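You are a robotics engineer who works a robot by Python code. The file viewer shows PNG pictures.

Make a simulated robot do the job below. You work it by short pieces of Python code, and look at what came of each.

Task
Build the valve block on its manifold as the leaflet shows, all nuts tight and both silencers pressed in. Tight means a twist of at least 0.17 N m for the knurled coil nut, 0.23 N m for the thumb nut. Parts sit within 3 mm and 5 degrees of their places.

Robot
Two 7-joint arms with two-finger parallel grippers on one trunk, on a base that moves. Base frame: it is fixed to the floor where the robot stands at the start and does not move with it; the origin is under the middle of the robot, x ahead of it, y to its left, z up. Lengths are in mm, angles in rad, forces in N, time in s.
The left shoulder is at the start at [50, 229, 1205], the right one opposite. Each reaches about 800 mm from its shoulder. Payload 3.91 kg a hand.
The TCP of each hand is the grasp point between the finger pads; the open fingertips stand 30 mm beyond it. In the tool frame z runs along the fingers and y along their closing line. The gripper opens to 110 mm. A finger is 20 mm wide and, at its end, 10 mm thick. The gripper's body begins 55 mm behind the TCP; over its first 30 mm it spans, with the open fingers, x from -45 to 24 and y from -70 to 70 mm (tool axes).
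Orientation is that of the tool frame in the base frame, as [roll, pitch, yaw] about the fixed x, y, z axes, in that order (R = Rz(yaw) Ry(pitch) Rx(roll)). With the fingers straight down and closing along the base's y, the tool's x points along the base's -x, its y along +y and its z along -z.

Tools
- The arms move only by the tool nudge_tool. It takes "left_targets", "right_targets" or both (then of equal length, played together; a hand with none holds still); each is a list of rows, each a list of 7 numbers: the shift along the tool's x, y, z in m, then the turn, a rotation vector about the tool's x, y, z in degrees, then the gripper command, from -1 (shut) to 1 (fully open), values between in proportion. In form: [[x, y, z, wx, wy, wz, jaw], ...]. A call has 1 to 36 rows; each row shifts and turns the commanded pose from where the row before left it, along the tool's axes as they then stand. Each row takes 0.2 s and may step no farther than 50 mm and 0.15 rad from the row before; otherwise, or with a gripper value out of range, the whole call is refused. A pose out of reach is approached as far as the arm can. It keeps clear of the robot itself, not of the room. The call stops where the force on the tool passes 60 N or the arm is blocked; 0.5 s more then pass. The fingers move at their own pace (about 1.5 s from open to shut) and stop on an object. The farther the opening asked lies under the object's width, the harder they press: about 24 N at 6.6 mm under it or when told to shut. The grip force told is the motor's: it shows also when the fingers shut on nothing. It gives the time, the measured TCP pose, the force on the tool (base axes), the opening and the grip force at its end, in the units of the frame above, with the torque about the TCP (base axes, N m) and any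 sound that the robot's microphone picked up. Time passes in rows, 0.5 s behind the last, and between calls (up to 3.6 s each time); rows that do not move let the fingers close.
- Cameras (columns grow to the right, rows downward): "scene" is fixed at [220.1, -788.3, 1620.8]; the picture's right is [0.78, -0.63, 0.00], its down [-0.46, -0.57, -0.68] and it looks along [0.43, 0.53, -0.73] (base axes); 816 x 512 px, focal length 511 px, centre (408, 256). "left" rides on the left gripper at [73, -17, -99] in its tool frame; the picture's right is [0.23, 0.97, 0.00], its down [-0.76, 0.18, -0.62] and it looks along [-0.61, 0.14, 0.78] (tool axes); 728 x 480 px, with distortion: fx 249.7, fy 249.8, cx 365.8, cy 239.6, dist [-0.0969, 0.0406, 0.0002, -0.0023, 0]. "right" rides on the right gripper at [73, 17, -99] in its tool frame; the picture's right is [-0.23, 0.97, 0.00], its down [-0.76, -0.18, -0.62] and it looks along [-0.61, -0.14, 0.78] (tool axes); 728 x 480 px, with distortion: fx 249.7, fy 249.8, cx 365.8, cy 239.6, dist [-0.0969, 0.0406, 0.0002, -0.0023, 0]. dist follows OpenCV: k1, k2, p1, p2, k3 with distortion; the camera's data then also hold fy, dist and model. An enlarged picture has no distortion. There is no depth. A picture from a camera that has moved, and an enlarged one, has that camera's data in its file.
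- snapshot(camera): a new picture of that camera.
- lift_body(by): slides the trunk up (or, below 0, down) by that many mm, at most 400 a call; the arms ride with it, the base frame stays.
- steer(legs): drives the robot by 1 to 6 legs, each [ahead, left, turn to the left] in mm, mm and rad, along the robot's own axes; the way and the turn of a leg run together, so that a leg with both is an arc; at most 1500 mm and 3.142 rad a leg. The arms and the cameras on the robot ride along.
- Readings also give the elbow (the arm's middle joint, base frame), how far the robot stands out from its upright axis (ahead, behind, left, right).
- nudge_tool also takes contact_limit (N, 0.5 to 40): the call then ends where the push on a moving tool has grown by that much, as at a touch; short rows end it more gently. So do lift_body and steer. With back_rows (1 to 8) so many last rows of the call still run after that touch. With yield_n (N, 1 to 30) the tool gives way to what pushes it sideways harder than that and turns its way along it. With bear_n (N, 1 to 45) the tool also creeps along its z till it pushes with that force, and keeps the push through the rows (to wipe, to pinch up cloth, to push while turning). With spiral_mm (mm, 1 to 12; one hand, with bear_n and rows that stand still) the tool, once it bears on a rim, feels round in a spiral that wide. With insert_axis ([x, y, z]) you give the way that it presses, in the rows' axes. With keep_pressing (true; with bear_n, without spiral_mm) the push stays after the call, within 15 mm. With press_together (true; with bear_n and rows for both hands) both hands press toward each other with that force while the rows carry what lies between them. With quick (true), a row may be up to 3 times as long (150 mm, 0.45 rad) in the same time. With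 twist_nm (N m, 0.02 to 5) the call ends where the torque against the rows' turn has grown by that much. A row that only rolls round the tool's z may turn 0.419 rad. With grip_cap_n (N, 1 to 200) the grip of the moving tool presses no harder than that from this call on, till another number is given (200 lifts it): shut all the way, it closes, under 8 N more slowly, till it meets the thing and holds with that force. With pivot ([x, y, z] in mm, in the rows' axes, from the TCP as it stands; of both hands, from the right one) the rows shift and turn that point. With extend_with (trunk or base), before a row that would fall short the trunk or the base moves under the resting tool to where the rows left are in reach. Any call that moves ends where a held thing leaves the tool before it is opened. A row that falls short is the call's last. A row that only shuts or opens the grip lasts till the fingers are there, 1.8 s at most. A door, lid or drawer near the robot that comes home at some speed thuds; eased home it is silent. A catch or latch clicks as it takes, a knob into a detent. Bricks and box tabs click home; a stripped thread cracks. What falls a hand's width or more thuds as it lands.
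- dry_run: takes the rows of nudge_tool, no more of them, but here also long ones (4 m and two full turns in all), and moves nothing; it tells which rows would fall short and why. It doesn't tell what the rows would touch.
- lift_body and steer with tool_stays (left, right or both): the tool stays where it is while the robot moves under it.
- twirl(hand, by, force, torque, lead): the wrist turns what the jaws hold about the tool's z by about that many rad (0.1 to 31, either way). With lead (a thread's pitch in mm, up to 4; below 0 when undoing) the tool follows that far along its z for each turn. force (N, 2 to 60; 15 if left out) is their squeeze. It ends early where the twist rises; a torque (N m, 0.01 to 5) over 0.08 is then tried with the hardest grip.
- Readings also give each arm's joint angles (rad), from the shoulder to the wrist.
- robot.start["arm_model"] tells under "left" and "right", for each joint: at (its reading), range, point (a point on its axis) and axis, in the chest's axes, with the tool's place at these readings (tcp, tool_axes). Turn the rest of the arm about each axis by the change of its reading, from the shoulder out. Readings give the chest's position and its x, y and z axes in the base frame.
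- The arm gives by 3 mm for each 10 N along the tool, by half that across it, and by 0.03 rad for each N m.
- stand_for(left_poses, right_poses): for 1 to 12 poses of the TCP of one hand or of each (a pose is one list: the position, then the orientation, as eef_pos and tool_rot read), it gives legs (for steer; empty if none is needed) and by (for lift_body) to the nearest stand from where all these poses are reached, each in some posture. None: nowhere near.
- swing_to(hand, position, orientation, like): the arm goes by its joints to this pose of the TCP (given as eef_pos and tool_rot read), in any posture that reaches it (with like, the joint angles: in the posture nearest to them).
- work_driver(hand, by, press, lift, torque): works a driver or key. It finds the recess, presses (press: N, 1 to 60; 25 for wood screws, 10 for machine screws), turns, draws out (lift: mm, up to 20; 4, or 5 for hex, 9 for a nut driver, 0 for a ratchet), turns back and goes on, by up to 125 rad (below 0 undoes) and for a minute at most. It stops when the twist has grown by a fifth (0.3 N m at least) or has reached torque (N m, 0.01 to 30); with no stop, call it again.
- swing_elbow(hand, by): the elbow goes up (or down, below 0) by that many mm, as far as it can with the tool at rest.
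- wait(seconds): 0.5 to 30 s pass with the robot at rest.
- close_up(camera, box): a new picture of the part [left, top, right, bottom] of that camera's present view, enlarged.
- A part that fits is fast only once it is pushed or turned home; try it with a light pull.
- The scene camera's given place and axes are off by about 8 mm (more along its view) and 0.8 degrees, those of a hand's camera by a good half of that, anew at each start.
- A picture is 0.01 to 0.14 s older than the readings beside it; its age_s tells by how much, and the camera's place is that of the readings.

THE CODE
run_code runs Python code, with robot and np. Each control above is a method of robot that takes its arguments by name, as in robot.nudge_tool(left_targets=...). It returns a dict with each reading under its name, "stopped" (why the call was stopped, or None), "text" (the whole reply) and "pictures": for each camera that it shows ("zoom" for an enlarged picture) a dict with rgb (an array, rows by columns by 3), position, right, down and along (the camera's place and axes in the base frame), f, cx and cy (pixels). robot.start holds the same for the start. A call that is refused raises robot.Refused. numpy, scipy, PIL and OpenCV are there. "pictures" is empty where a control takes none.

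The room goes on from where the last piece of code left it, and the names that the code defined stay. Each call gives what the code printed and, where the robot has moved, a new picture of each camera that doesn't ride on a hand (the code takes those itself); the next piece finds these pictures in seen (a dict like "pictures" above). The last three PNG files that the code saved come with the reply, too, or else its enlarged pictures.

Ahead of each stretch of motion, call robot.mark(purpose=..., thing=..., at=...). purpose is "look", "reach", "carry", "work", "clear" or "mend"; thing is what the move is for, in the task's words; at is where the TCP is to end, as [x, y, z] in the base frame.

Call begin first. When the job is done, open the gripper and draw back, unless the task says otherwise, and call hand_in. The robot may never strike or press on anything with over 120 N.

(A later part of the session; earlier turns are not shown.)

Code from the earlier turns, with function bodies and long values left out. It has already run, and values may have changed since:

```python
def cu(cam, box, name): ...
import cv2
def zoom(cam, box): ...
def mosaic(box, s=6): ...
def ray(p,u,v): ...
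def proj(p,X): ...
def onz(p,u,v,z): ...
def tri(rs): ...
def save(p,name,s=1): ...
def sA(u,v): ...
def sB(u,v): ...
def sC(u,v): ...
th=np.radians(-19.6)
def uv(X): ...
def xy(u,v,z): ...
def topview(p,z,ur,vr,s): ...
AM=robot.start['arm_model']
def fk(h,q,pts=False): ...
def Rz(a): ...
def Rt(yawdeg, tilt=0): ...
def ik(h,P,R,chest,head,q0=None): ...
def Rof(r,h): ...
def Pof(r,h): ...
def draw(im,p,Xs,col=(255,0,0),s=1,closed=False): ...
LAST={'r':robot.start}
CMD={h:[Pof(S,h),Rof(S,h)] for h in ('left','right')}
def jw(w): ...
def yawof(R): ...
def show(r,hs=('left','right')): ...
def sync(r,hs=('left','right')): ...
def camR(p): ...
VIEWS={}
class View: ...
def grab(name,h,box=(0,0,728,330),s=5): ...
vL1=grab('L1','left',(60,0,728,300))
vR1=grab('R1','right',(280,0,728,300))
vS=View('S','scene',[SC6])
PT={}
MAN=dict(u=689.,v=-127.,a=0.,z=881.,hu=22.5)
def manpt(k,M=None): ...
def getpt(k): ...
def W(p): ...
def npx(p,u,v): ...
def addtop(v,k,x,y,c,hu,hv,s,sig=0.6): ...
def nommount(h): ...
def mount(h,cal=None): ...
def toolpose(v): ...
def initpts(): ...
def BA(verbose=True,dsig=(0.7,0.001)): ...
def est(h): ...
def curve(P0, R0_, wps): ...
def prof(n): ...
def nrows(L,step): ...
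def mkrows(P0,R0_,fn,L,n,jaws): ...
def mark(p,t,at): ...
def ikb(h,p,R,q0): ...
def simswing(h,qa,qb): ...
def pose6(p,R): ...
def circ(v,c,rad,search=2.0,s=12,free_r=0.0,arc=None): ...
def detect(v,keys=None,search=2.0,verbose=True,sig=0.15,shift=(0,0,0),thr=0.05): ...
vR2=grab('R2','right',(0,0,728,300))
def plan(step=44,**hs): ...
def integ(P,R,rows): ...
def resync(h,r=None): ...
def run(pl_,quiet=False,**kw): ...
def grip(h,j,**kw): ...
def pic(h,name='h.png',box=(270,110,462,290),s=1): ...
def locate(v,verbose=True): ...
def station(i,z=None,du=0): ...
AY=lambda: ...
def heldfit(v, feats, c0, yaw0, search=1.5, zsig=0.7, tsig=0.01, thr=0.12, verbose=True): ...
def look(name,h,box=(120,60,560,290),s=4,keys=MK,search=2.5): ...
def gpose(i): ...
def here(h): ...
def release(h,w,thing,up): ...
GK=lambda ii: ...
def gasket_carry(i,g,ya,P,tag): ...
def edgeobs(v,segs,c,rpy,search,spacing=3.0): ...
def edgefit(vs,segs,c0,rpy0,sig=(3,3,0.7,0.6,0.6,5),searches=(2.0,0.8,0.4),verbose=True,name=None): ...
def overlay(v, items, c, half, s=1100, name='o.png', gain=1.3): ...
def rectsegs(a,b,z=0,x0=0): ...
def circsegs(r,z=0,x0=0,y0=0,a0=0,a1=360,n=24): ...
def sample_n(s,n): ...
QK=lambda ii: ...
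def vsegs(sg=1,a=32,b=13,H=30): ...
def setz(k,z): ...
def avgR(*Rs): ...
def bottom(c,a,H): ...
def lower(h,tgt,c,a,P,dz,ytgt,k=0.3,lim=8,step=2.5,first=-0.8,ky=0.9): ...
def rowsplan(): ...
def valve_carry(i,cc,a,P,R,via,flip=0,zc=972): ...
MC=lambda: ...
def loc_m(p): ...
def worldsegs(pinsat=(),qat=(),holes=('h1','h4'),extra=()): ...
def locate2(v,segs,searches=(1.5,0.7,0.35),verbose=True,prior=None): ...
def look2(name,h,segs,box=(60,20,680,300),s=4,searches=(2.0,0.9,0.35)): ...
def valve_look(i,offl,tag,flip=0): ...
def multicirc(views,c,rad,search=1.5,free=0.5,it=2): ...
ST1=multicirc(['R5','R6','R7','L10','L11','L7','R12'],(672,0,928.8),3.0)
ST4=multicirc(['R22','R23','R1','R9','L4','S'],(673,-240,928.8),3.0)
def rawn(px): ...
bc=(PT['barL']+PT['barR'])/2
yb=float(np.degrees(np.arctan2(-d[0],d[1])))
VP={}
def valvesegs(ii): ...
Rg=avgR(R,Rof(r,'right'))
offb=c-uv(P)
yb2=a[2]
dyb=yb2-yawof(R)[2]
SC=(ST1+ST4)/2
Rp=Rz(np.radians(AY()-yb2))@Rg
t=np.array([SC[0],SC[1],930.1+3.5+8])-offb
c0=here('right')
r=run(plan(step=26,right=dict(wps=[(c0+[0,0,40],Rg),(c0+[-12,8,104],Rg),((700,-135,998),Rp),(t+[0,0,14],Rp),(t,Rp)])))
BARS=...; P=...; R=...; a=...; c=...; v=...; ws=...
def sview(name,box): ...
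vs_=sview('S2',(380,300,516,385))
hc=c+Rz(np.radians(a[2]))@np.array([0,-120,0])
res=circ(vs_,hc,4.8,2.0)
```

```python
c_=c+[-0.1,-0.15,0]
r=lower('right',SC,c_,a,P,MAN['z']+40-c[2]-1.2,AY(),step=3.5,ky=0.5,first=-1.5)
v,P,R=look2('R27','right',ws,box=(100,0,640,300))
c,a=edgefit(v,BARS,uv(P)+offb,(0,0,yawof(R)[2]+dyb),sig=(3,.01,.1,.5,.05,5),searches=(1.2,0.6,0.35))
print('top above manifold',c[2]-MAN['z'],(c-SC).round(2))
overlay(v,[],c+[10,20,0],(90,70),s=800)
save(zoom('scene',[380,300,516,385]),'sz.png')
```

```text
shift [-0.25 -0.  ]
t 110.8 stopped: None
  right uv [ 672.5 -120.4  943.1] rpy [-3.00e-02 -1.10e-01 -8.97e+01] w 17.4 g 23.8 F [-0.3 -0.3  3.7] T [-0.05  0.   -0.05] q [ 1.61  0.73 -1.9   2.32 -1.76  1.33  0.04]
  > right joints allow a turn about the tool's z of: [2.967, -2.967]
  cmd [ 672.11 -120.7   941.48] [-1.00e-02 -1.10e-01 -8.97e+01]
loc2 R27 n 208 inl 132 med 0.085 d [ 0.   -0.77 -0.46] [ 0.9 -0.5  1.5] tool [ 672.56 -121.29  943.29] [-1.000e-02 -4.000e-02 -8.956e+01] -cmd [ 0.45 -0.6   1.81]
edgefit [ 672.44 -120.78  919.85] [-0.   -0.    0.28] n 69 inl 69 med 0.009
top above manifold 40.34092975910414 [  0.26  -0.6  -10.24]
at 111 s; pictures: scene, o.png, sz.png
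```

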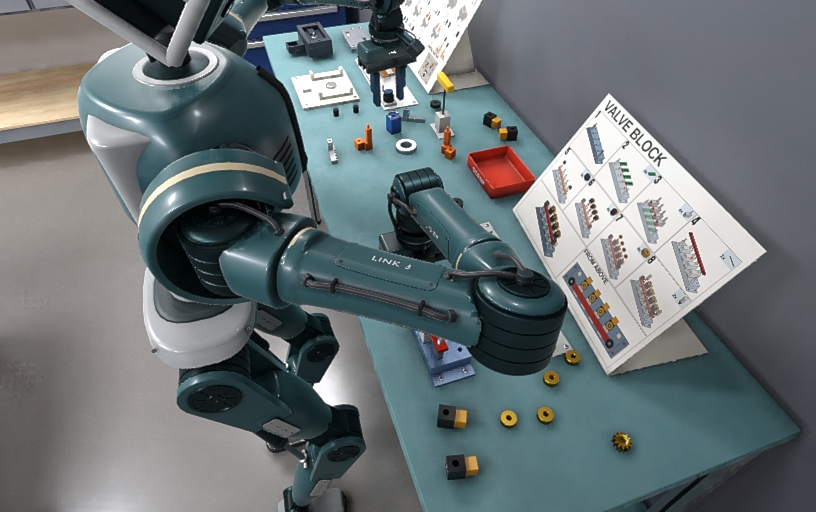

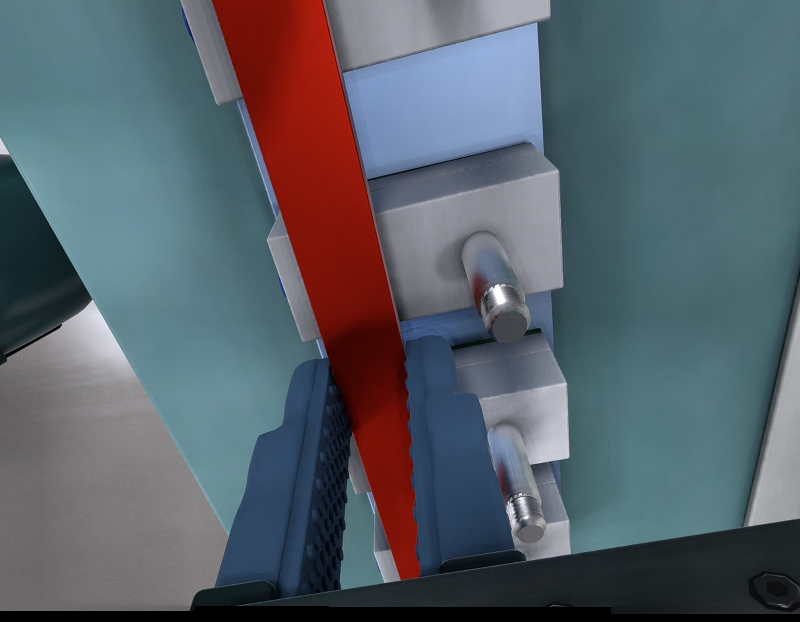

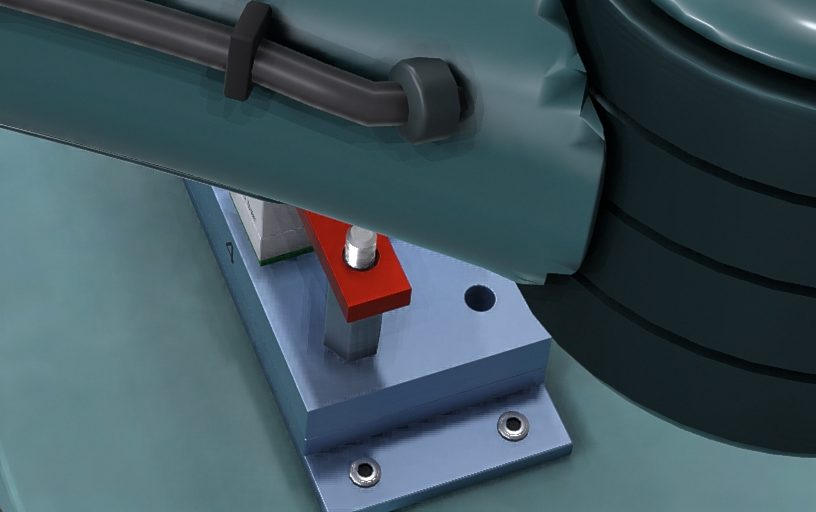

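```python
vb=sview('S3',(110,150,420,512))
im=vb.tiles[0]['rgb'].copy();p=vb.tiles[0]
def pz(X): 
    n=vb.n(W(X));return tuple(np.round(n*p['f']+[p['cx'],p['cy']]).astype(int))
im=cv2.resize(im,None,fx=2,fy=2,interpolation=cv2.INTER_CUBIC)
def ln(a,b,col):
    cv2.line(im,tuple(2*np.array(pz(a))),tuple(2*np.array(pz(b))),col,1,cv2.LINE_AA)
for u_ in (370,420,470,520,570):
    ln((u_,-200,835),(u_,220,835),(255,255,0)); cv2.putText(im,str(u_),tuple(2*np.array(pz((u_,-200,835)))),0,0.6,(255,255,0))
for v_ in (-190,-90,10,110,210): ln((370,v_,835),(570,v_,835),(255,255,0))
save(im,'hip.png')
save(robot.snapshot(camera='right')['pictures']['right'],'r.png',1.5)
print(LAST['r']['text'])
```

```text
time: 110.8
left_eef_pos: [816.2, 29.5, 1058.6]
left_tool_rot: [-3.137, -0.005, -1.734]
left_ft_force: [0.5, 0.3, -0.4]
left_wrist_torque: [-0.02, -0.02, 0.0]
left_width: 43.6
left_grip_force: 0.0
left_joint angles: [1.571, 1.189, -1.426, 2.072, -1.501, 1.695, -0.504]
left_elbow: [695.0, 304.6, 1207.9]
right_eef_pos: [593.1, -339.0, 943.1]
right_tool_rot: [-3.141, 0.002, 1.234]
right_ft_force: [-0.4, -0.2, 3.7]
right_wrist_torque: [-0.05, 0.02, -0.05]
right_width: 17.4
right_grip_force: 23.8
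right_joint angles: [1.607, 0.728, -1.901, 2.323, -1.763, 1.332, 0.037]
right_elbow: [488.1, -612.0, 1212.1]
right joints allow a turn about the tool's z of: [2.967, -2.967]
trunk travel left (down, up): [-425.0, 78.0]
robot x, y, heading: [351.4, -116.2, -0.342]
stands out: [447.0, 295.0, 574.0, 488.0]
chest position: [354.5, -115.6, 1205.8]
chest axes: [[0.9418, -0.3361, 0.0001], [0.3361, 0.9418, 0.0], [-0.0001, 0.0001, 1.0]]
at 111 s; pictures: hip.png, r.png
```

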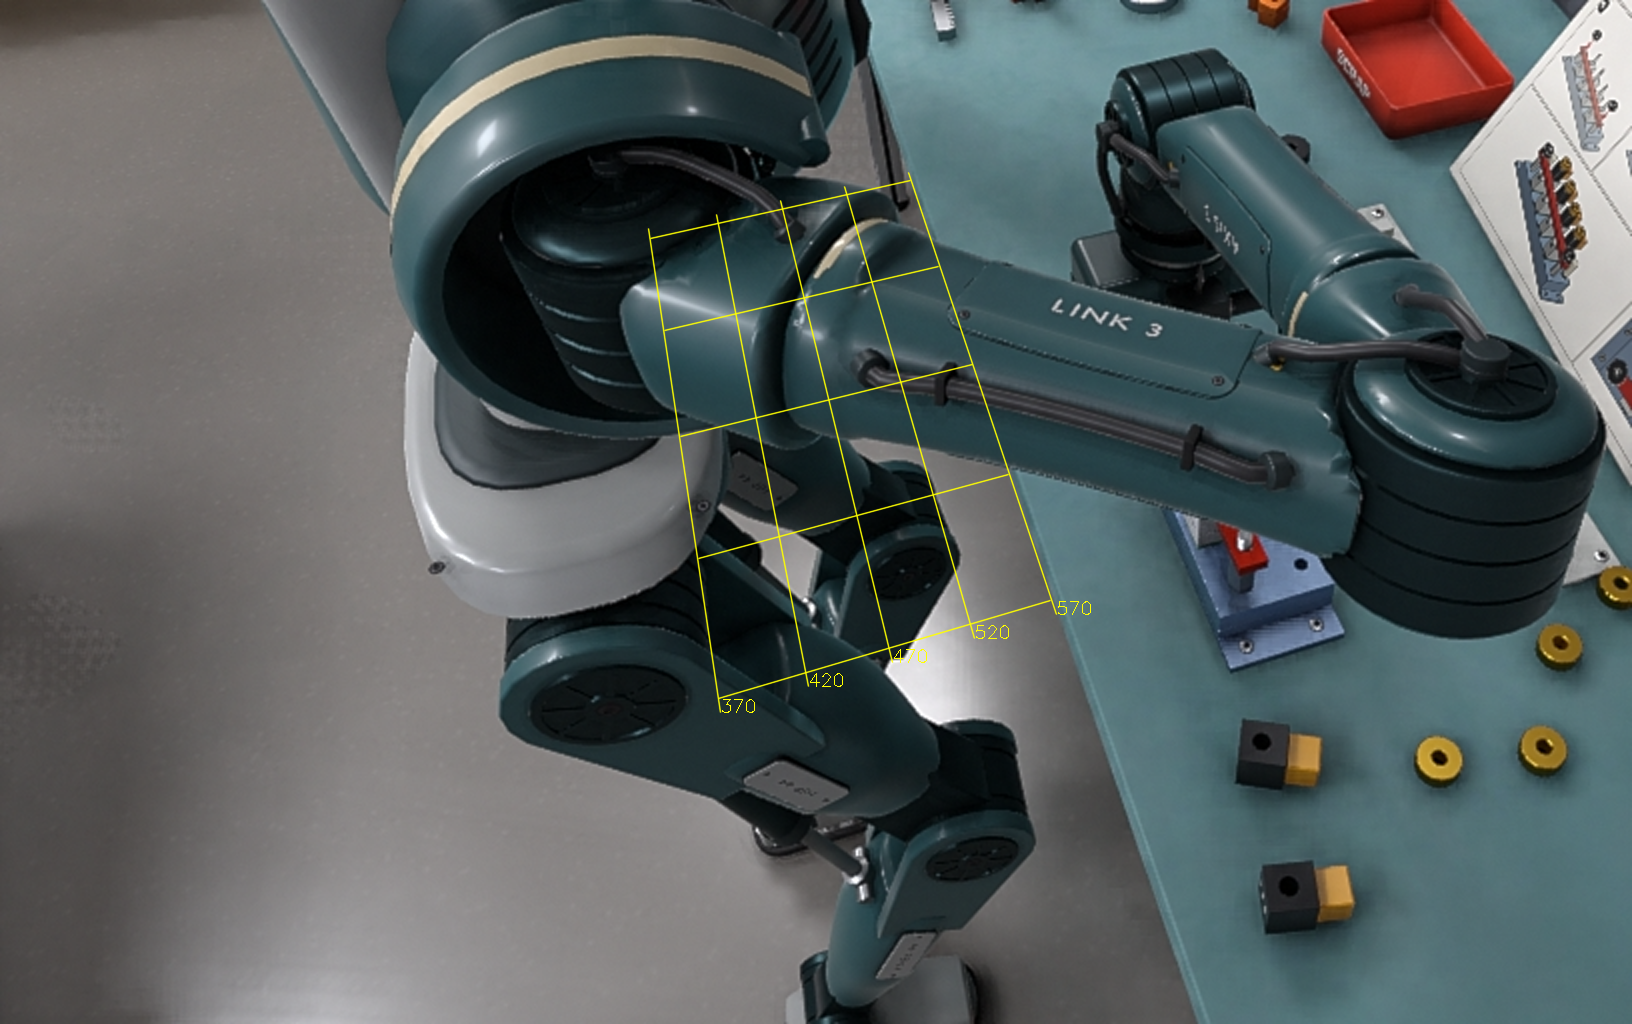

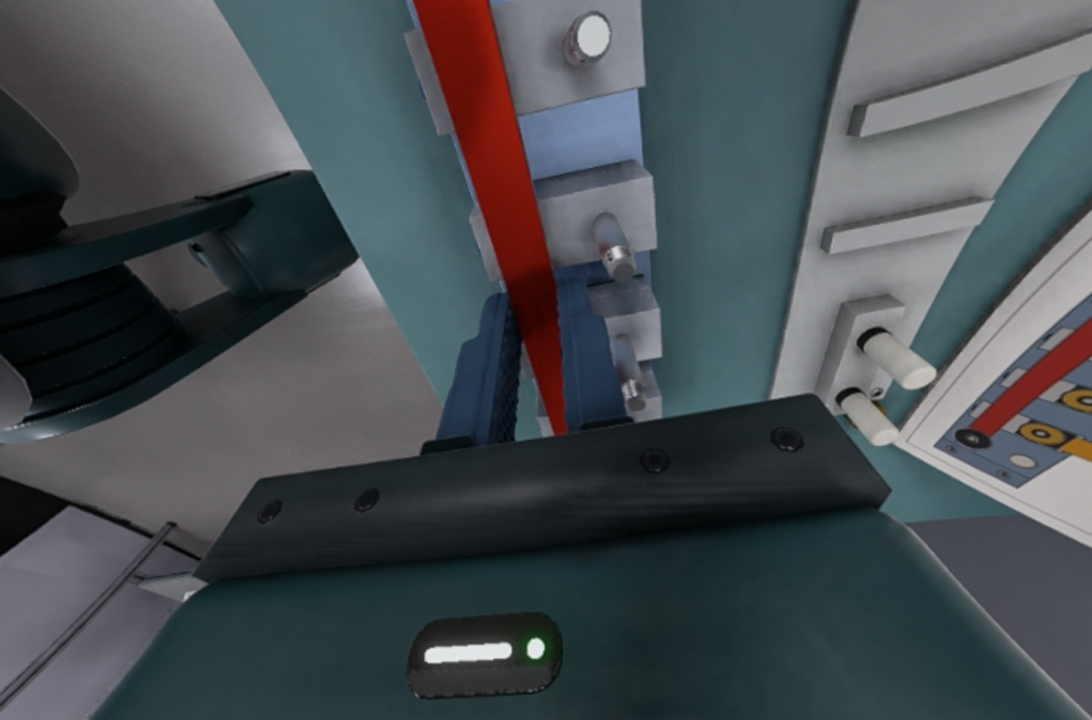

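```python
vL12=grab('L12','left',(100,0,728,300),s=4)
ims=[vv.top((1000,440,879.5),150,170,2.2) for vv in (vS,vR2,vL1,vL12)]
save(np.vstack([np.hstack(ims[:2]),np.hstack(ims[2:])]),'far.png')
save(np.hstack([vv.top((650,-375,879.5),50,75,5) for vv in (vS,vR1)]),'near.png')
```

```text
at 111 s; pictures: far.png, near.png
```

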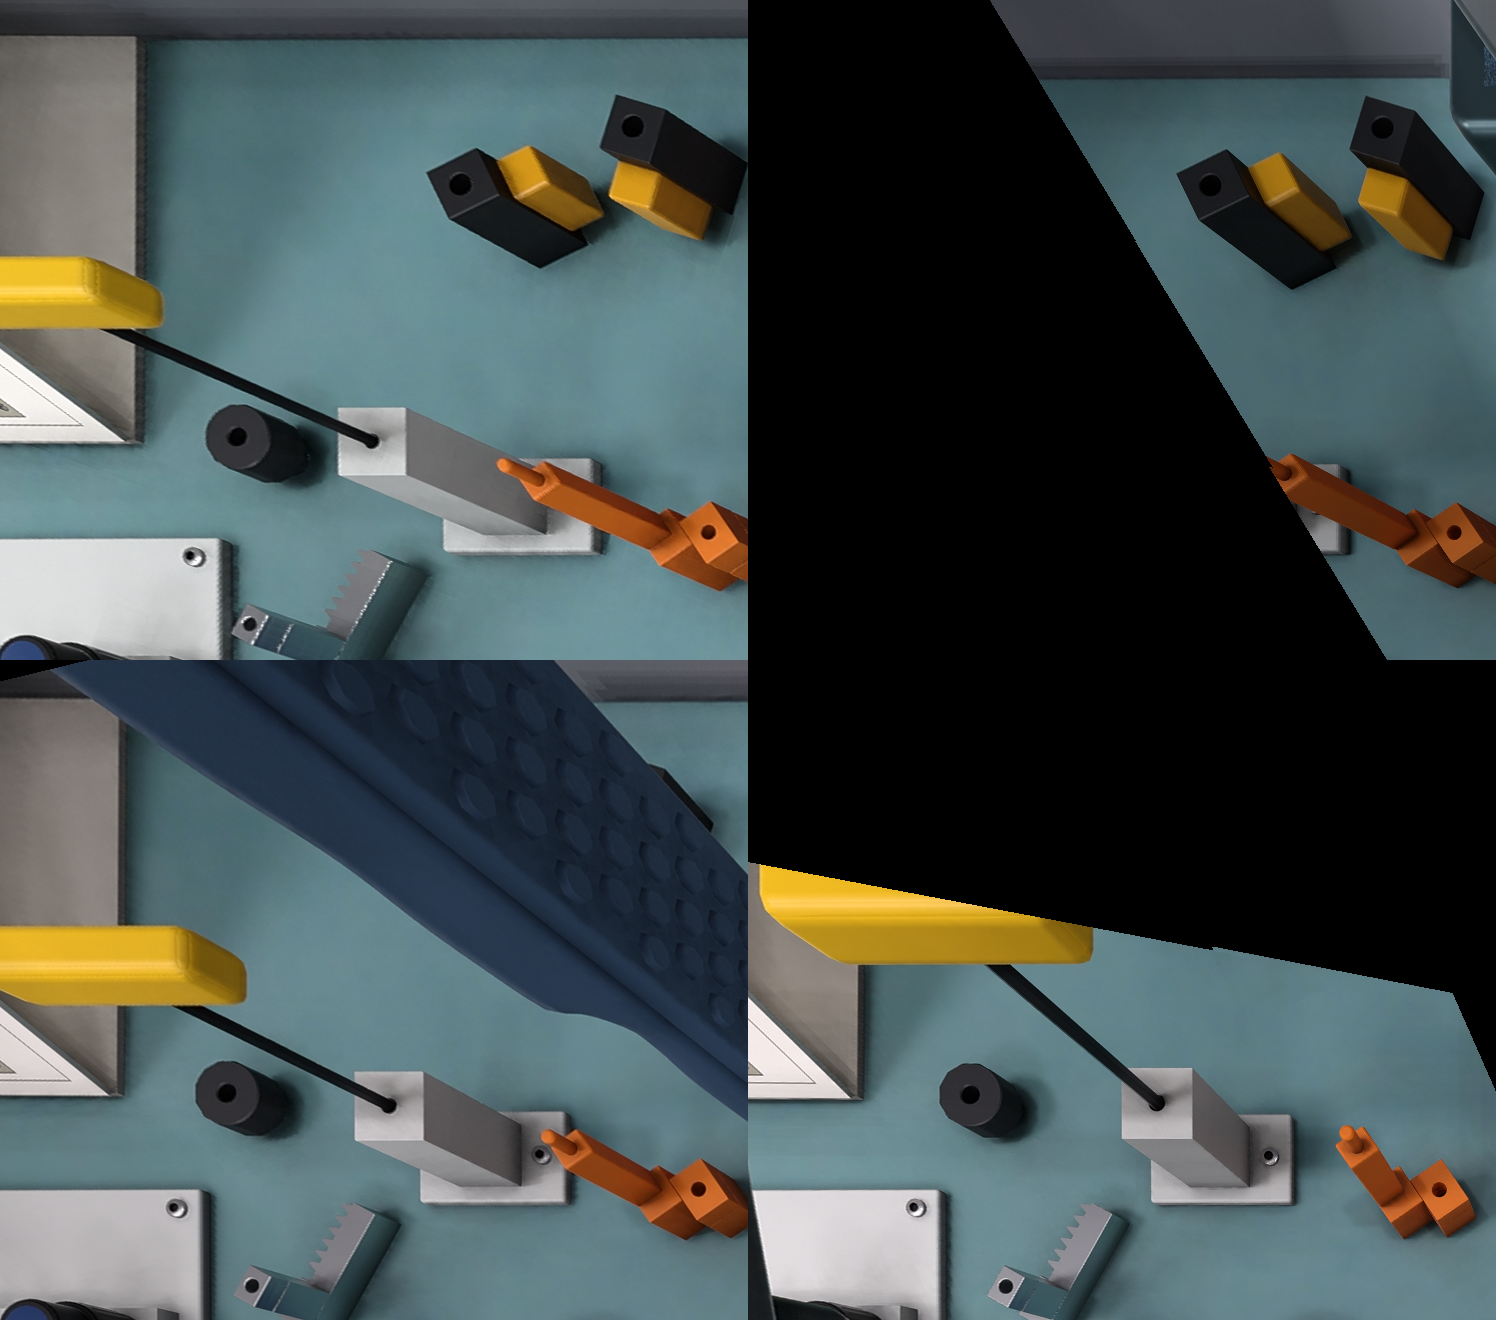

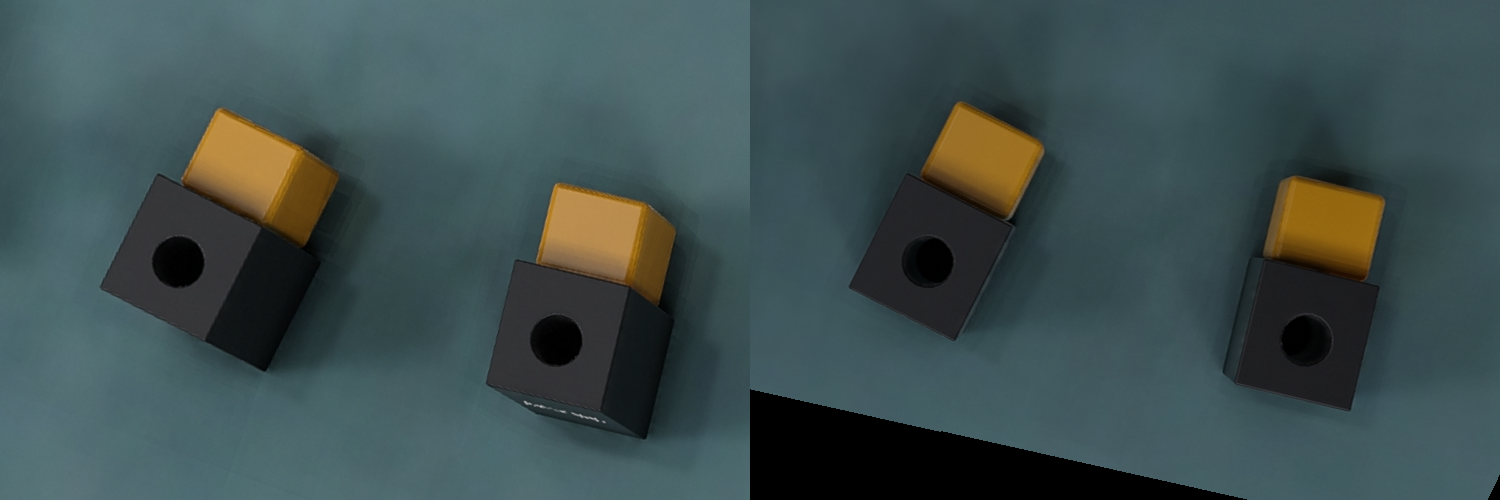

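```python
def tp(v,x,y,c,hu,hv,s):
    X=W([c[0]+hu-y/s,c[1]+hv-x/s,c[2]]);o,_=v.pose();d=X-o;return o,d/np.linalg.norm(d)
cf=(1000,440,879.5)
X,e=tri([tp(vS,236,436,cf,150,170,2.2),tp(vL1,226,1094-660,cf,150,170,2.2),tp(vL12,969-748,1094-660,cf,150,170,2.2)]);T2=uv(X);print('t2',T2,e)
T2=multicirc(['S','L1','L2','L12'],T2,3.9,free=0.4)
T1=multicirc(['S','L1','L2','R1','R2','R20'],PT['t1'],3.9,free=0.4)
COIL={}
CS=rectsegs(13,12)+circsegs(5.2,n=12)
for k,(u_,v_,y_,vs) in dict(c1=(647.6,-335.6,-26.4,[vS,vR1]),c2=(632,-411.2,-12.7,[vS,vR1]),c3=(1092.7,322.7,162.8,[vS,vR2]),c4=(1066.4,401,-65.3,[vS,vR2])).items():
    c_,a_=edgefit(vs,CS,(u_,v_,879.5),(0,0,y_),sig=(3,3,.5,.01,.01,5),searches=(1.5,0.8));COIL[k]=(c_,a_[2])
ims=[vv.top((940,404,1000),50,90,4) for vv in (vS,vL1,vL12)]
save(np.vstack(ims),'th.png')
# stand B
hb=th+np.radians(-20);cb=xy(430,100,1205)
def ikB(h,p,R,q0):
    q,e=ik(h,W(p),R,cb,hb,q0);T,A,P_=fk(h,q,True);el=uv(Rz(hb)@P_[3]+cb);lo,hi=np.array(AM[h]['range']).T
    print(h,np.round(p),'e',round(e,1),q.round(2),'elbow',el.round(0),'margin',np.minimum(q-lo,hi-q).min().round(2))
ql=[1.5,0.6,-1.75,1.5,-1.6,1.35,-1.9];qr=[1.55,0.5,-1.85,1.7,-1.65,1.3,-1.8]
ikB('left',T2+[0,0,18],Rt(0),ql);ikB('left',(672,0,960),Rt(0),ql);ikB('left',(1093,323,892),Rt(-17,15),ql);ikB('left',(703,-42,925),Rt(180,15),ql[:6]+[1.5]);ikB('left',(703,-94,925),Rt(180),ql[:6]+[1.5]);ikB('left',(1066,401,892),Rt(115),ql[:6]+[0]);ikB('left',(1066,401,892),Rt(-65),ql)
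for p_,y_ in (((855,120,885),0),((672,-240,960),0),((632,-411,892),-13),((703,-198,925),0),((893,-302,880),0),((703,-42,975),0),((710,0,930),0),((857,-212,925),0)): ikB('right',p_,Rt(y_),qr)
```

```text
t2 [959.03198583 520.53462412 868.6674635 ] [0.31252448406830424, 0.5293288639313455, 0.3545274427958758]
[960.72 523.62 865.82] [274.74 642.7  -13.7 ] [('S', np.float64(4.12), 0.5), ('L1', np.float64(4.15), 0.54), ('L2', np.float64(4.21), 0.67), ('L12', np.float64(4.22), 0.76)] [0.27 0.29 0.55 0.87]
[854.98 119.77 866.  ] [167.56 239.23 -13.51] [('S', np.float64(4.2), 0.75), ('L1', np.float64(4.43), 0.63), ('L2', np.float64(4.32), 0.81), ('R2', np.float64(4.37), 0.73)] [0.05 0.13 0.1  0.1 ]
edgefit [ 648.52 -336.06  879.2 ] [ -0.    -0.   -27.07] n 80 inl 41 med 0.147
edgefit [ 632.92 -411.4   879.24] [ -0.    -0.   -13.36] n 80 inl 43 med 0.088
edgefit [1093.58  324.45  877.47] [  0.   -0.  163.1] n 84 inl 40 med 0.166
edgefit [1067.56  401.96  877.91] [ -0.    -0.   -64.21] n 72 inl 47 med 0.066
left [961. 524. 884.] e 0.0 [ 1.41  1.53 -1.83  1.46 -1.53  1.15 -2.87] elbow [ 691.  577. 1195.] margin 0.13
left [672   0 960] e 0.0 [ 1.5   0.2  -1.71  2.15 -1.71  1.48 -0.83] elbow [ 858.  234. 1181.] margin 0.36
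left [1093  323  892] e 0.0 [ 1.42  1.05 -1.76  1.31 -1.66  0.99 -2.78] elbow [ 803.  484. 1175.] margin 0.22
left [703 -42 925] e 0.0 [ 1.41  0.21 -1.72  1.83 -1.52  1.33  1.95] elbow [ 855.  237. 1154.] margin 0.61
left [703 -94 925] e 0.0 [ 1.45 -0.01 -1.75  1.72 -1.71  1.41  2.1 ] elbow [ 836.  171. 1165.] margin 0.39
left [1066  401  892] e 0.0 [ 1.41  1.09 -1.74  1.14 -1.51  1.25 -0.74] elbow [ 795.  493. 1175.] margin 0.76
left [1066  401  892] e 93.5 [ 1.9   1.05 -2.55  1.6  -1.87  0.83 -2.98] elbow [ 796.  491. 1242.] margin 0.02
right [855 120 885] e 0.0 [ 1.4  -0.29 -1.82  1.12 -1.63  1.32 -2.05] elbow [ 704. -129. 1151.] margin 0.11
right [ 672 -240  960] e 0.0 [ 1.67  1.1  -1.89  2.25 -1.68  1.36 -2.34] elbow [ 455. -438. 1214.] margin 0.26
right [ 632 -411  892] e 0.0 [ 1.53  1.42 -1.93  1.92 -1.72  1.19 -2.74] elbow [ 355. -440. 1195.] margin 0.26
right [ 703 -198  925] e 0.0 [ 1.61  0.88 -1.94  2.16 -1.74  1.28 -2.2 ] elbow [ 520. -418. 1205.] margin 0.36
right [ 893 -302  880] e 0.0 [ 1.43  0.51 -1.8   1.11 -1.55  1.25 -2.89] elbow [ 612. -354. 1163.] margin 0.11
right [703 -42 975] e 0.0 [ 1.65  0.4  -1.79  2.17 -1.62  1.38 -1.73] elbow [ 638. -330. 1223.] margin 0.34
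right [710   0 930] e 0.0 [ 1.55  0.24 -1.84  2.06 -1.73  1.34 -1.65] elbow [ 667. -289. 1192.] margin 0.45
right [ 857 -212  925] e 0.0 [ 1.54  0.54 -1.82  1.5  -1.57  1.31 -2.53] elbow [ 608. -361. 1193.] margin 0.47
at 111 s; pictures: th.png
```

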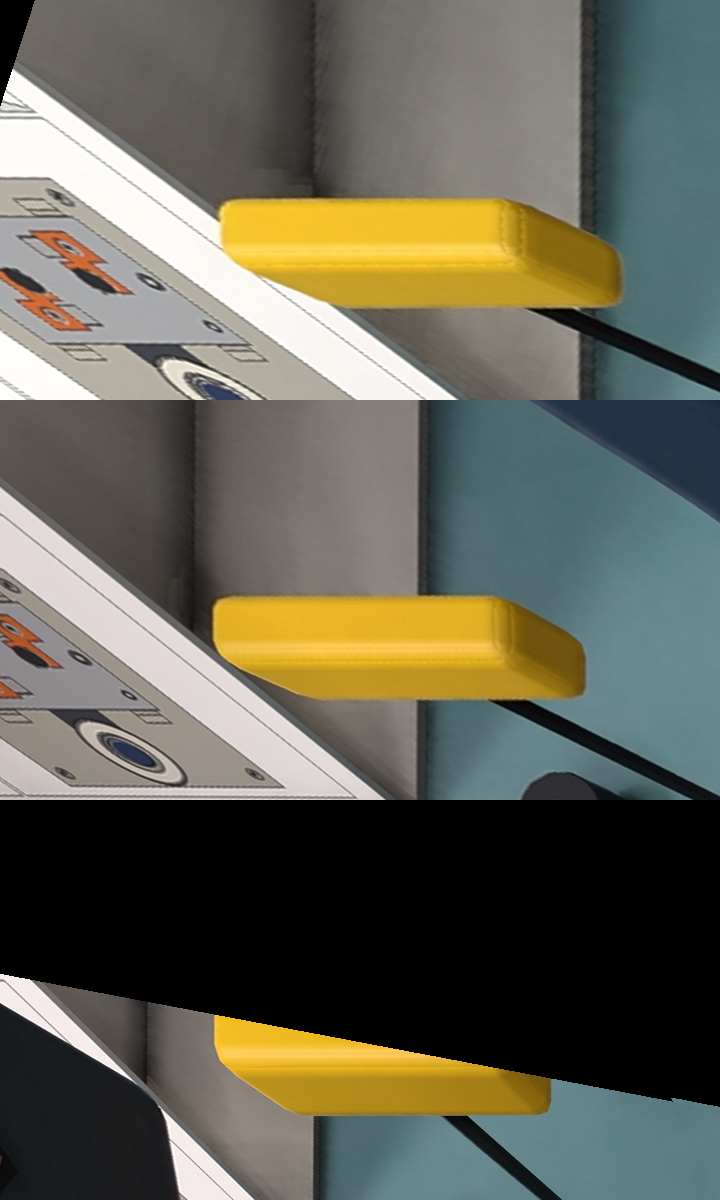

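```python
def polysegs(ap,n=12):
    r_=ap/np.cos(np.pi/n);an=(np.arange(n+1)+.5)*2*np.pi/n;P_=[(r_*np.cos(t),r_*np.sin(t),0) for t in an];return list(zip(P_[:-1],P_[1:]))
im=VIEWS['R20'].top(T1,20,20,20);im=np.clip(im*2.0,0,255).astype(np.uint8)
im2=VIEWS['L2'].top(T1,20,20,20);im2=np.clip(im2*1.6,0,255).astype(np.uint8)
save(np.hstack([im,im2]),'t1.png')
CMD['right']=[(P+CMD['right'][0])/2,avgR(R,CMD['right'][1])]
release('right',26,'bar',60)
t=T1+[0,0,30+4];c0=here('right');yt=-20
pl_=plan(step=42,right=dict(wps=[(c0+[0,0,52],Rt(-89)),((770,10,990),Rt(-50)),(t+[-3,-4,35],Rt(yt)),(t,Rt(yt))],jaw=jw(44),at=0.3))
dr=robot.dry_run(**pl_)['text'];print(len(pl_['right_targets']),dr)
if 'every' in dr:
    mark('reach','thumb nut',t-[0,0,15])
    r=run(pl_)
    v=grab('R28','right',(280,120,470,280),s=4);P,R=toolpose(v)
    res=circ(v,T1,4.2,3,free_r=0.3);print(res,res[0]-uv(P))
    overlay(v,[],T1,(45,35),s=900,gain=1.8)
```

```text
15 every row is in reach
t 115.3 stopped: None
  right uv [856.6 119.4 898.5] rpy [  0.09   0.06 -20.08] w 44.0 g 0.1 F [-0.1 -1.1 -0.3] T [ 0.   -0.04  0.03] q [ 1.42 -0.2  -1.79  0.92 -1.57  1.33 -1.65]
  > right joints allow a turn about the tool's z of: [4.538, -1.222]
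  cmd [854.98 119.77 900.  ] [  0.   0. -20.]
(array([856.44601059, 119.12045743, 866.000249  ]), np.float64(4.37450769084707), 0.27173864859846897, 0.6647459063558292) [ -1.70890786  -0.22334399 -34.28706836]
at 115 s; pictures: scene, t1.png, o.png
```

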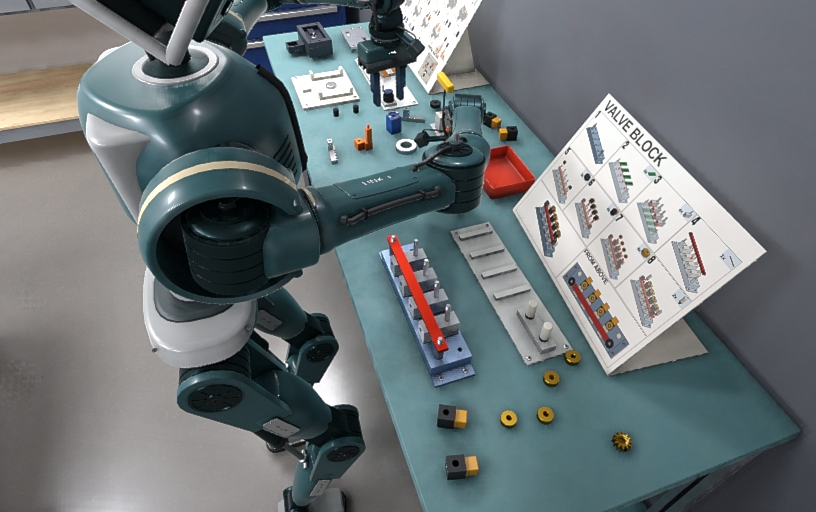

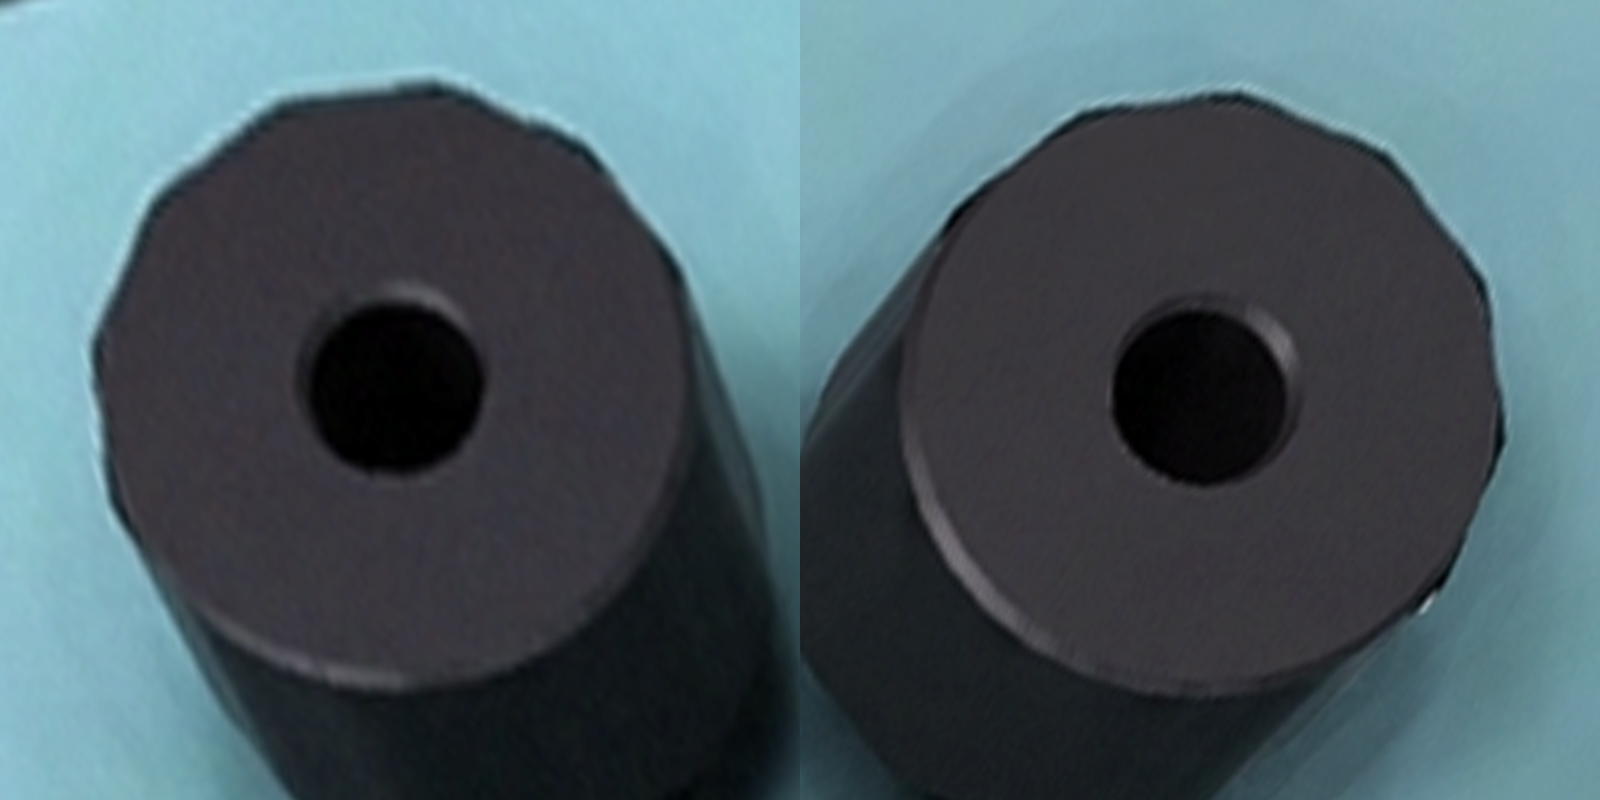

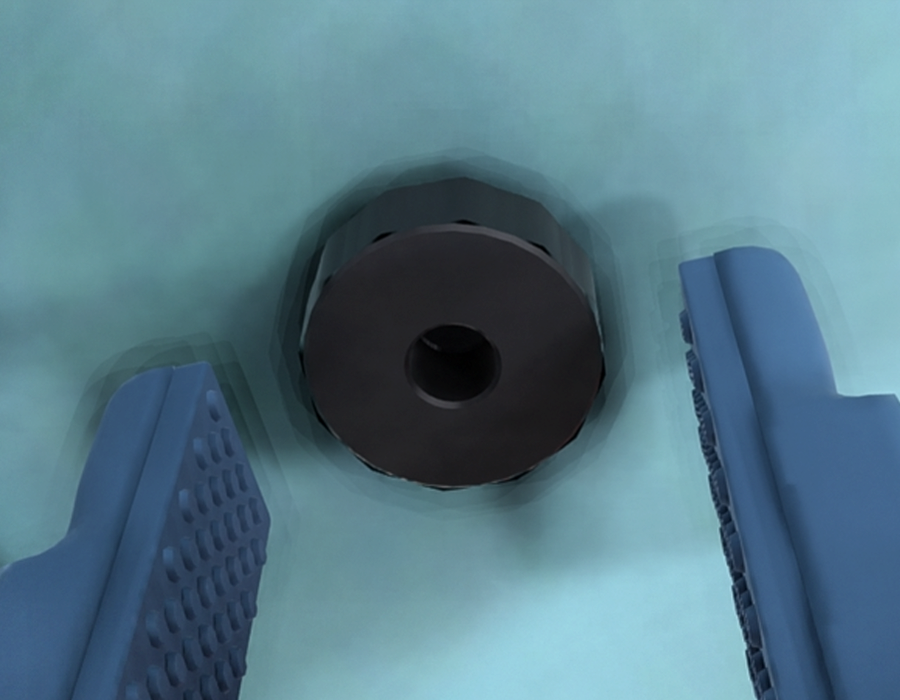

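```python
CMD['right']=[W((856.8,119.8,899.6)),avgR(R,Rof(r,'right'),CMD['right'][1])]
t=T1+[0,0,19.5];yt=-22.5
r=run(plan(step=5,right=dict(wps=[(t+[0,0,9],Rt(yt)),(t,Rt(yt))],jaw=jw(38))))
r=grip('right',-1,grip_cap_n=200)
v=grab('R29','right',(290,140,450,260),s=4.5);P,R=toolpose(v)
for dz in (-19.0,-19.5,-20):
    res=circ(v,uv(P)+[0,0,dz],4.85,1.5);print(dz,res[1:],Rz(-np.radians(yt))@(res[0]-uv(P)))
    res=circ(v,uv(P)+[0,0,dz],14.5,1.5,arc=(30,150));print(dz,res[1:],Rz(-np.radians(yt))@(res[0]-uv(P)))
cn=uv(P)+[0,0,-19.5]
overlay(v,[(circsegs(14.5,n=36)+circsegs(4.85),cn,(0,0,yt))],cn,(32,24),s=1100,gain=2);
```

```text
t 117.2 stopped: None
  right uv [853.7 119.6 886.9] rpy [  0.03   0.06 -22.49] w 38.2 g 0.1 F [ 0.3  0.7 -0.1] T [0.03 0.   0.03] q [ 1.4  -0.21 -1.8   0.91 -1.59  1.31 -1.6 ]
  > right joints allow a turn about the tool's z of: [4.538, -1.396]
  cmd [854.98 119.77 885.5 ] [  0.    0.  -22.5]
t 117.8 stopped: None
  right uv [853.7 119.7 886.8] rpy [  0.03   0.06 -22.49] w 28.2 g 23.8 F [0.7 0.  0.4] T [-0.    0.03  0.01] q [ 1.4  -0.21 -1.8   0.91 -1.59  1.31 -1.6 ]
  > right joints allow a turn about the tool's z of: [4.538, -1.396]
  cmd [854.98 119.77 885.5 ] [  0.    0.  -22.5]
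-19.0 (np.float64(4.807627394363001), 0.13525818645359908, 0.32839925184215507) [  1.82282836  -0.1915575  -19.        ]
-19.0 (np.float64(14.84192031258065), 0.18139610967242065, 0.8366501269927209) [  1.25200763  -0.07532754 -19.        ]
-19.5 (np.float64(4.357242710922243), 0.27241508116047336, 0.6109297050754254) [  1.66505803  -0.15165181 -19.5       ]
-19.5 (np.float64(14.955789192951533), 0.19798904619026533, 0.830706461514353) [  1.63823489  -0.12669627 -19.5       ]
-20 (np.float64(4.895624753185111), 0.019778218686532456, 0.06330546349720598) [  1.41996118  -0.17177176 -20.        ]
-20 (np.float64(14.92781449553169), 0.18224880633852403, 0.8099606295090107) [  1.84993915  -0.24687225 -20.        ]
at 118 s; pictures: scene, o.png
```

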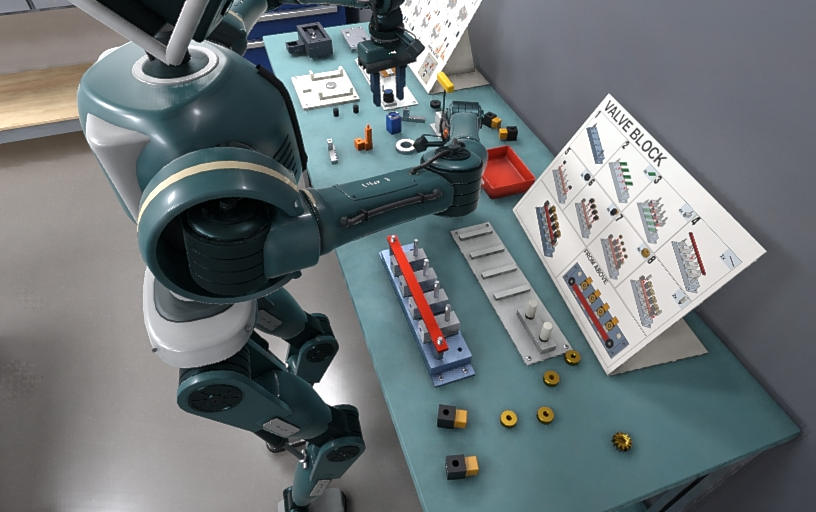

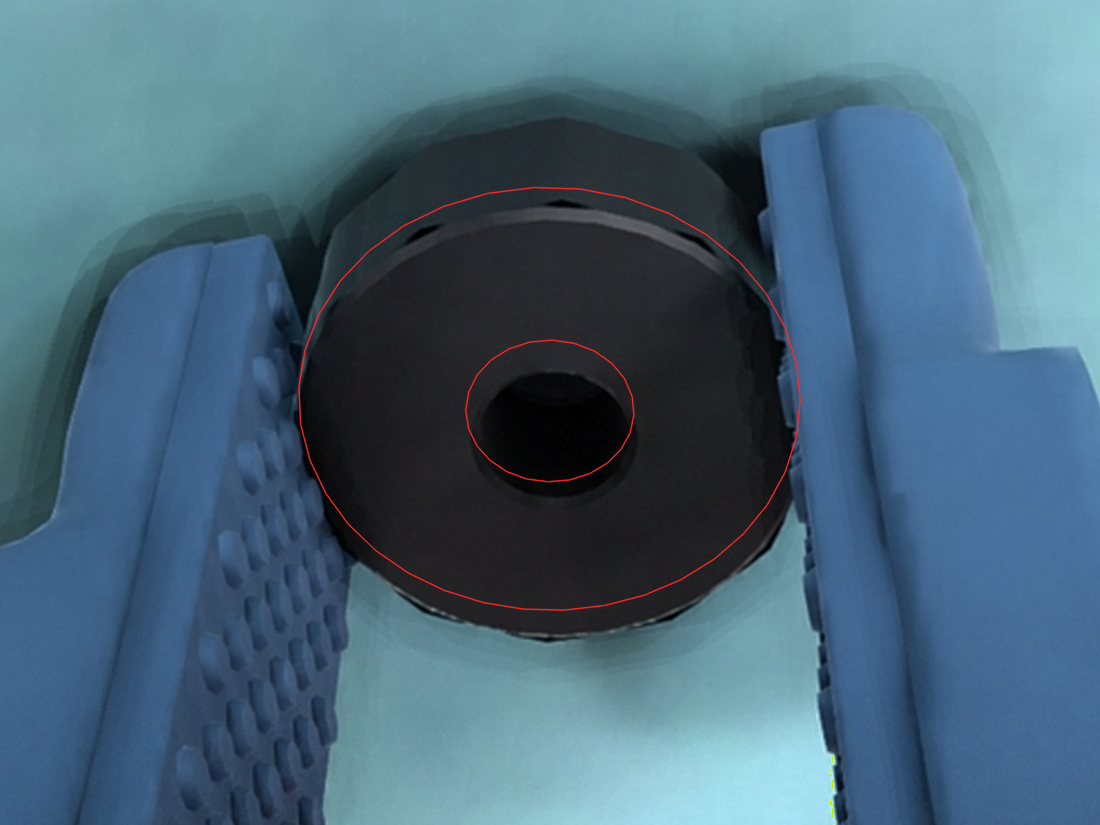

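```python
def still(pl_,n=2):
    for k in pl_: pl_[k]=pl_[k]+[[0,0,0,0,0,0,pl_[k][-1][6]]]*n
    return pl_
Rg=avgR(R,Rof(r,'right'),CMD['right'][1]);CMD['right']=[W((853.5,120.2,885.7)),Rg]
nl=np.array([1.65,-0.15,-19.6])   # nut top centre from the TCP, in yaw-aligned axes
yp=30
offn=Rz(np.radians(yp))@nl
t=np.array([ST4[0],ST4[1],930.1+3+16.4])-offn;c0=here('right')
pl_=still(plan(step=40,right=dict(wps=[(c0+[0,0,35],Rg),((800,30,1005),Rt(-8)),((690,-215,1005),Rt(yp-3)),(t+[0,0,14],Rt(yp)),(t,Rt(yp))])))
dr=robot.dry_run(**pl_)['text'];print(len(pl_['right_targets']),dr)
if 'every' in dr:
    mark('carry','thumb nut',t-[0,0,5])
    r=run(pl_)
    if not r['stopped']:
        ws=worldsegs(extra=valvesegs((1,2,3,4)))
        v,P,R=look2('R30','right',ws,box=(120,20,700,300))
        cn=uv(P)+Rz(np.radians(yawof(R)[2]))@nl
        res=circ(v,cn,14.95,1.0,arc=(30-yp-22,150-yp-22));print(res,cn)
        print('corr',(ST4-cn).round(2))
        overlay(v,[(ws,MC(),(0,0,AY())),(circsegs(14.95,n=36),cn,(0,0,0))],cn+[0,20,-20],(90,60),s=1100)
```

```text
18 every row is in reach
t 121.5 stopped: None
  right uv [ 671.6 -241.   969.9] rpy [-0.03 -0.06 29.78] w 28.3 g 24.3 F [-0.3  0.8 -0.3] T [0.02 0.02 0.03] q [ 1.6   1.25 -1.82  2.41 -1.73  1.42 -2.49]
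  > right joints allow a turn about the tool's z of: [5.411, -0.524]
  cmd [ 671.12 -240.9   969.1 ] [ 0.  0. 30.]
loc2 R30 n 287 inl 220 med 0.037 d [ 0.31 -0.01 -1.19] [-0.2  1.2  0.8] tool [ 671.59 -241.69  968.93] [1.000e-02 5.000e-02 2.993e+01] -cmd [ 0.46 -0.79 -0.17]
(array([ 672.13808619, -241.27983869,  949.33392151]), np.float64(14.970075331067362), 0.15581505089989167, 0.6884951424328394) [ 673.09066504 -241.00166992  949.33392151]
corr [ -0.46   0.79 -19.28]
at 122 s; pictures: scene, o.png
```

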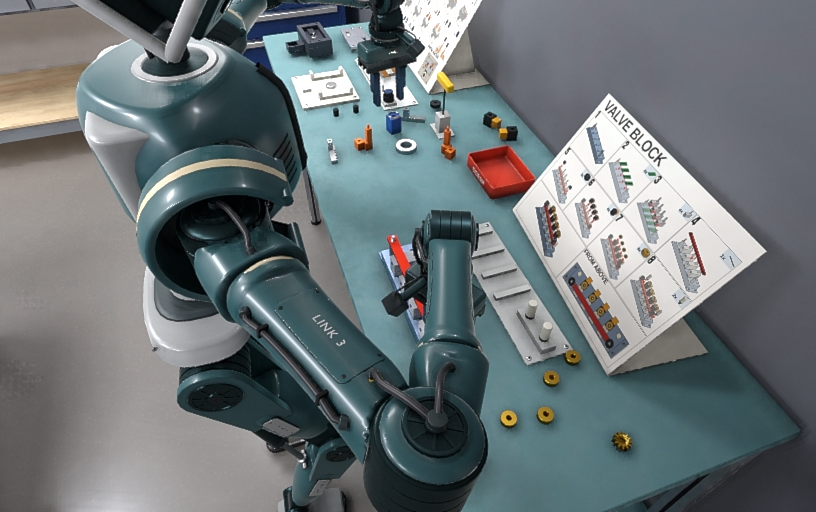

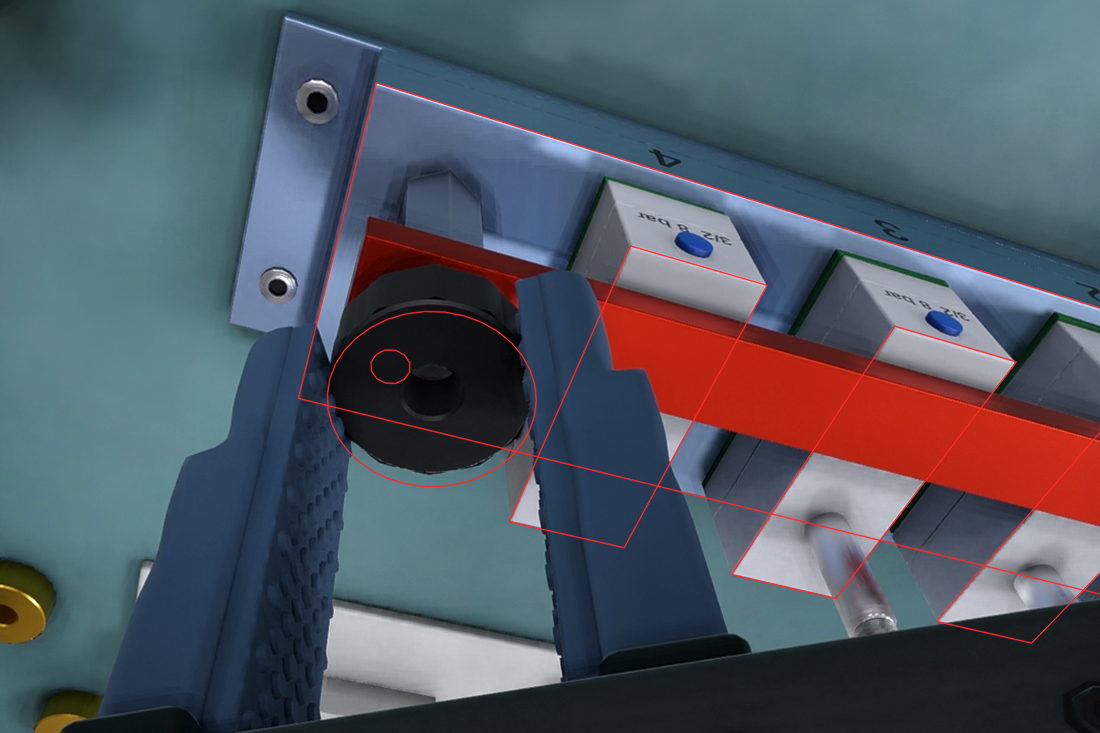

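```python
v30b=grab('R30b','right',(300,150,430,250),s=5.5);v30b.d=v.d.copy()
def toolcrop(vv,l,half,s=700,gain=2.5,items=()):
    P_,R_=toolpose(vv);y_=yawof(R_)[2];c_=uv(P_)+Rz(np.radians(y_))@np.array(l)
    return overlay(vv,[(sg,c_,(0,0,y_)) for sg in items],c_,half,s=s,name=None,gain=gain)
a_=toolcrop(VIEWS['R29'],nl,(22,22),s=800);b_=toolcrop(v30b,nl,(22,22),s=800)
n_=min(len(a_),len(b_));save(np.hstack([a_[:n_],b_[:n_]]),'cmp.png')
```

```text
at 122 s; pictures: cmp.png
```

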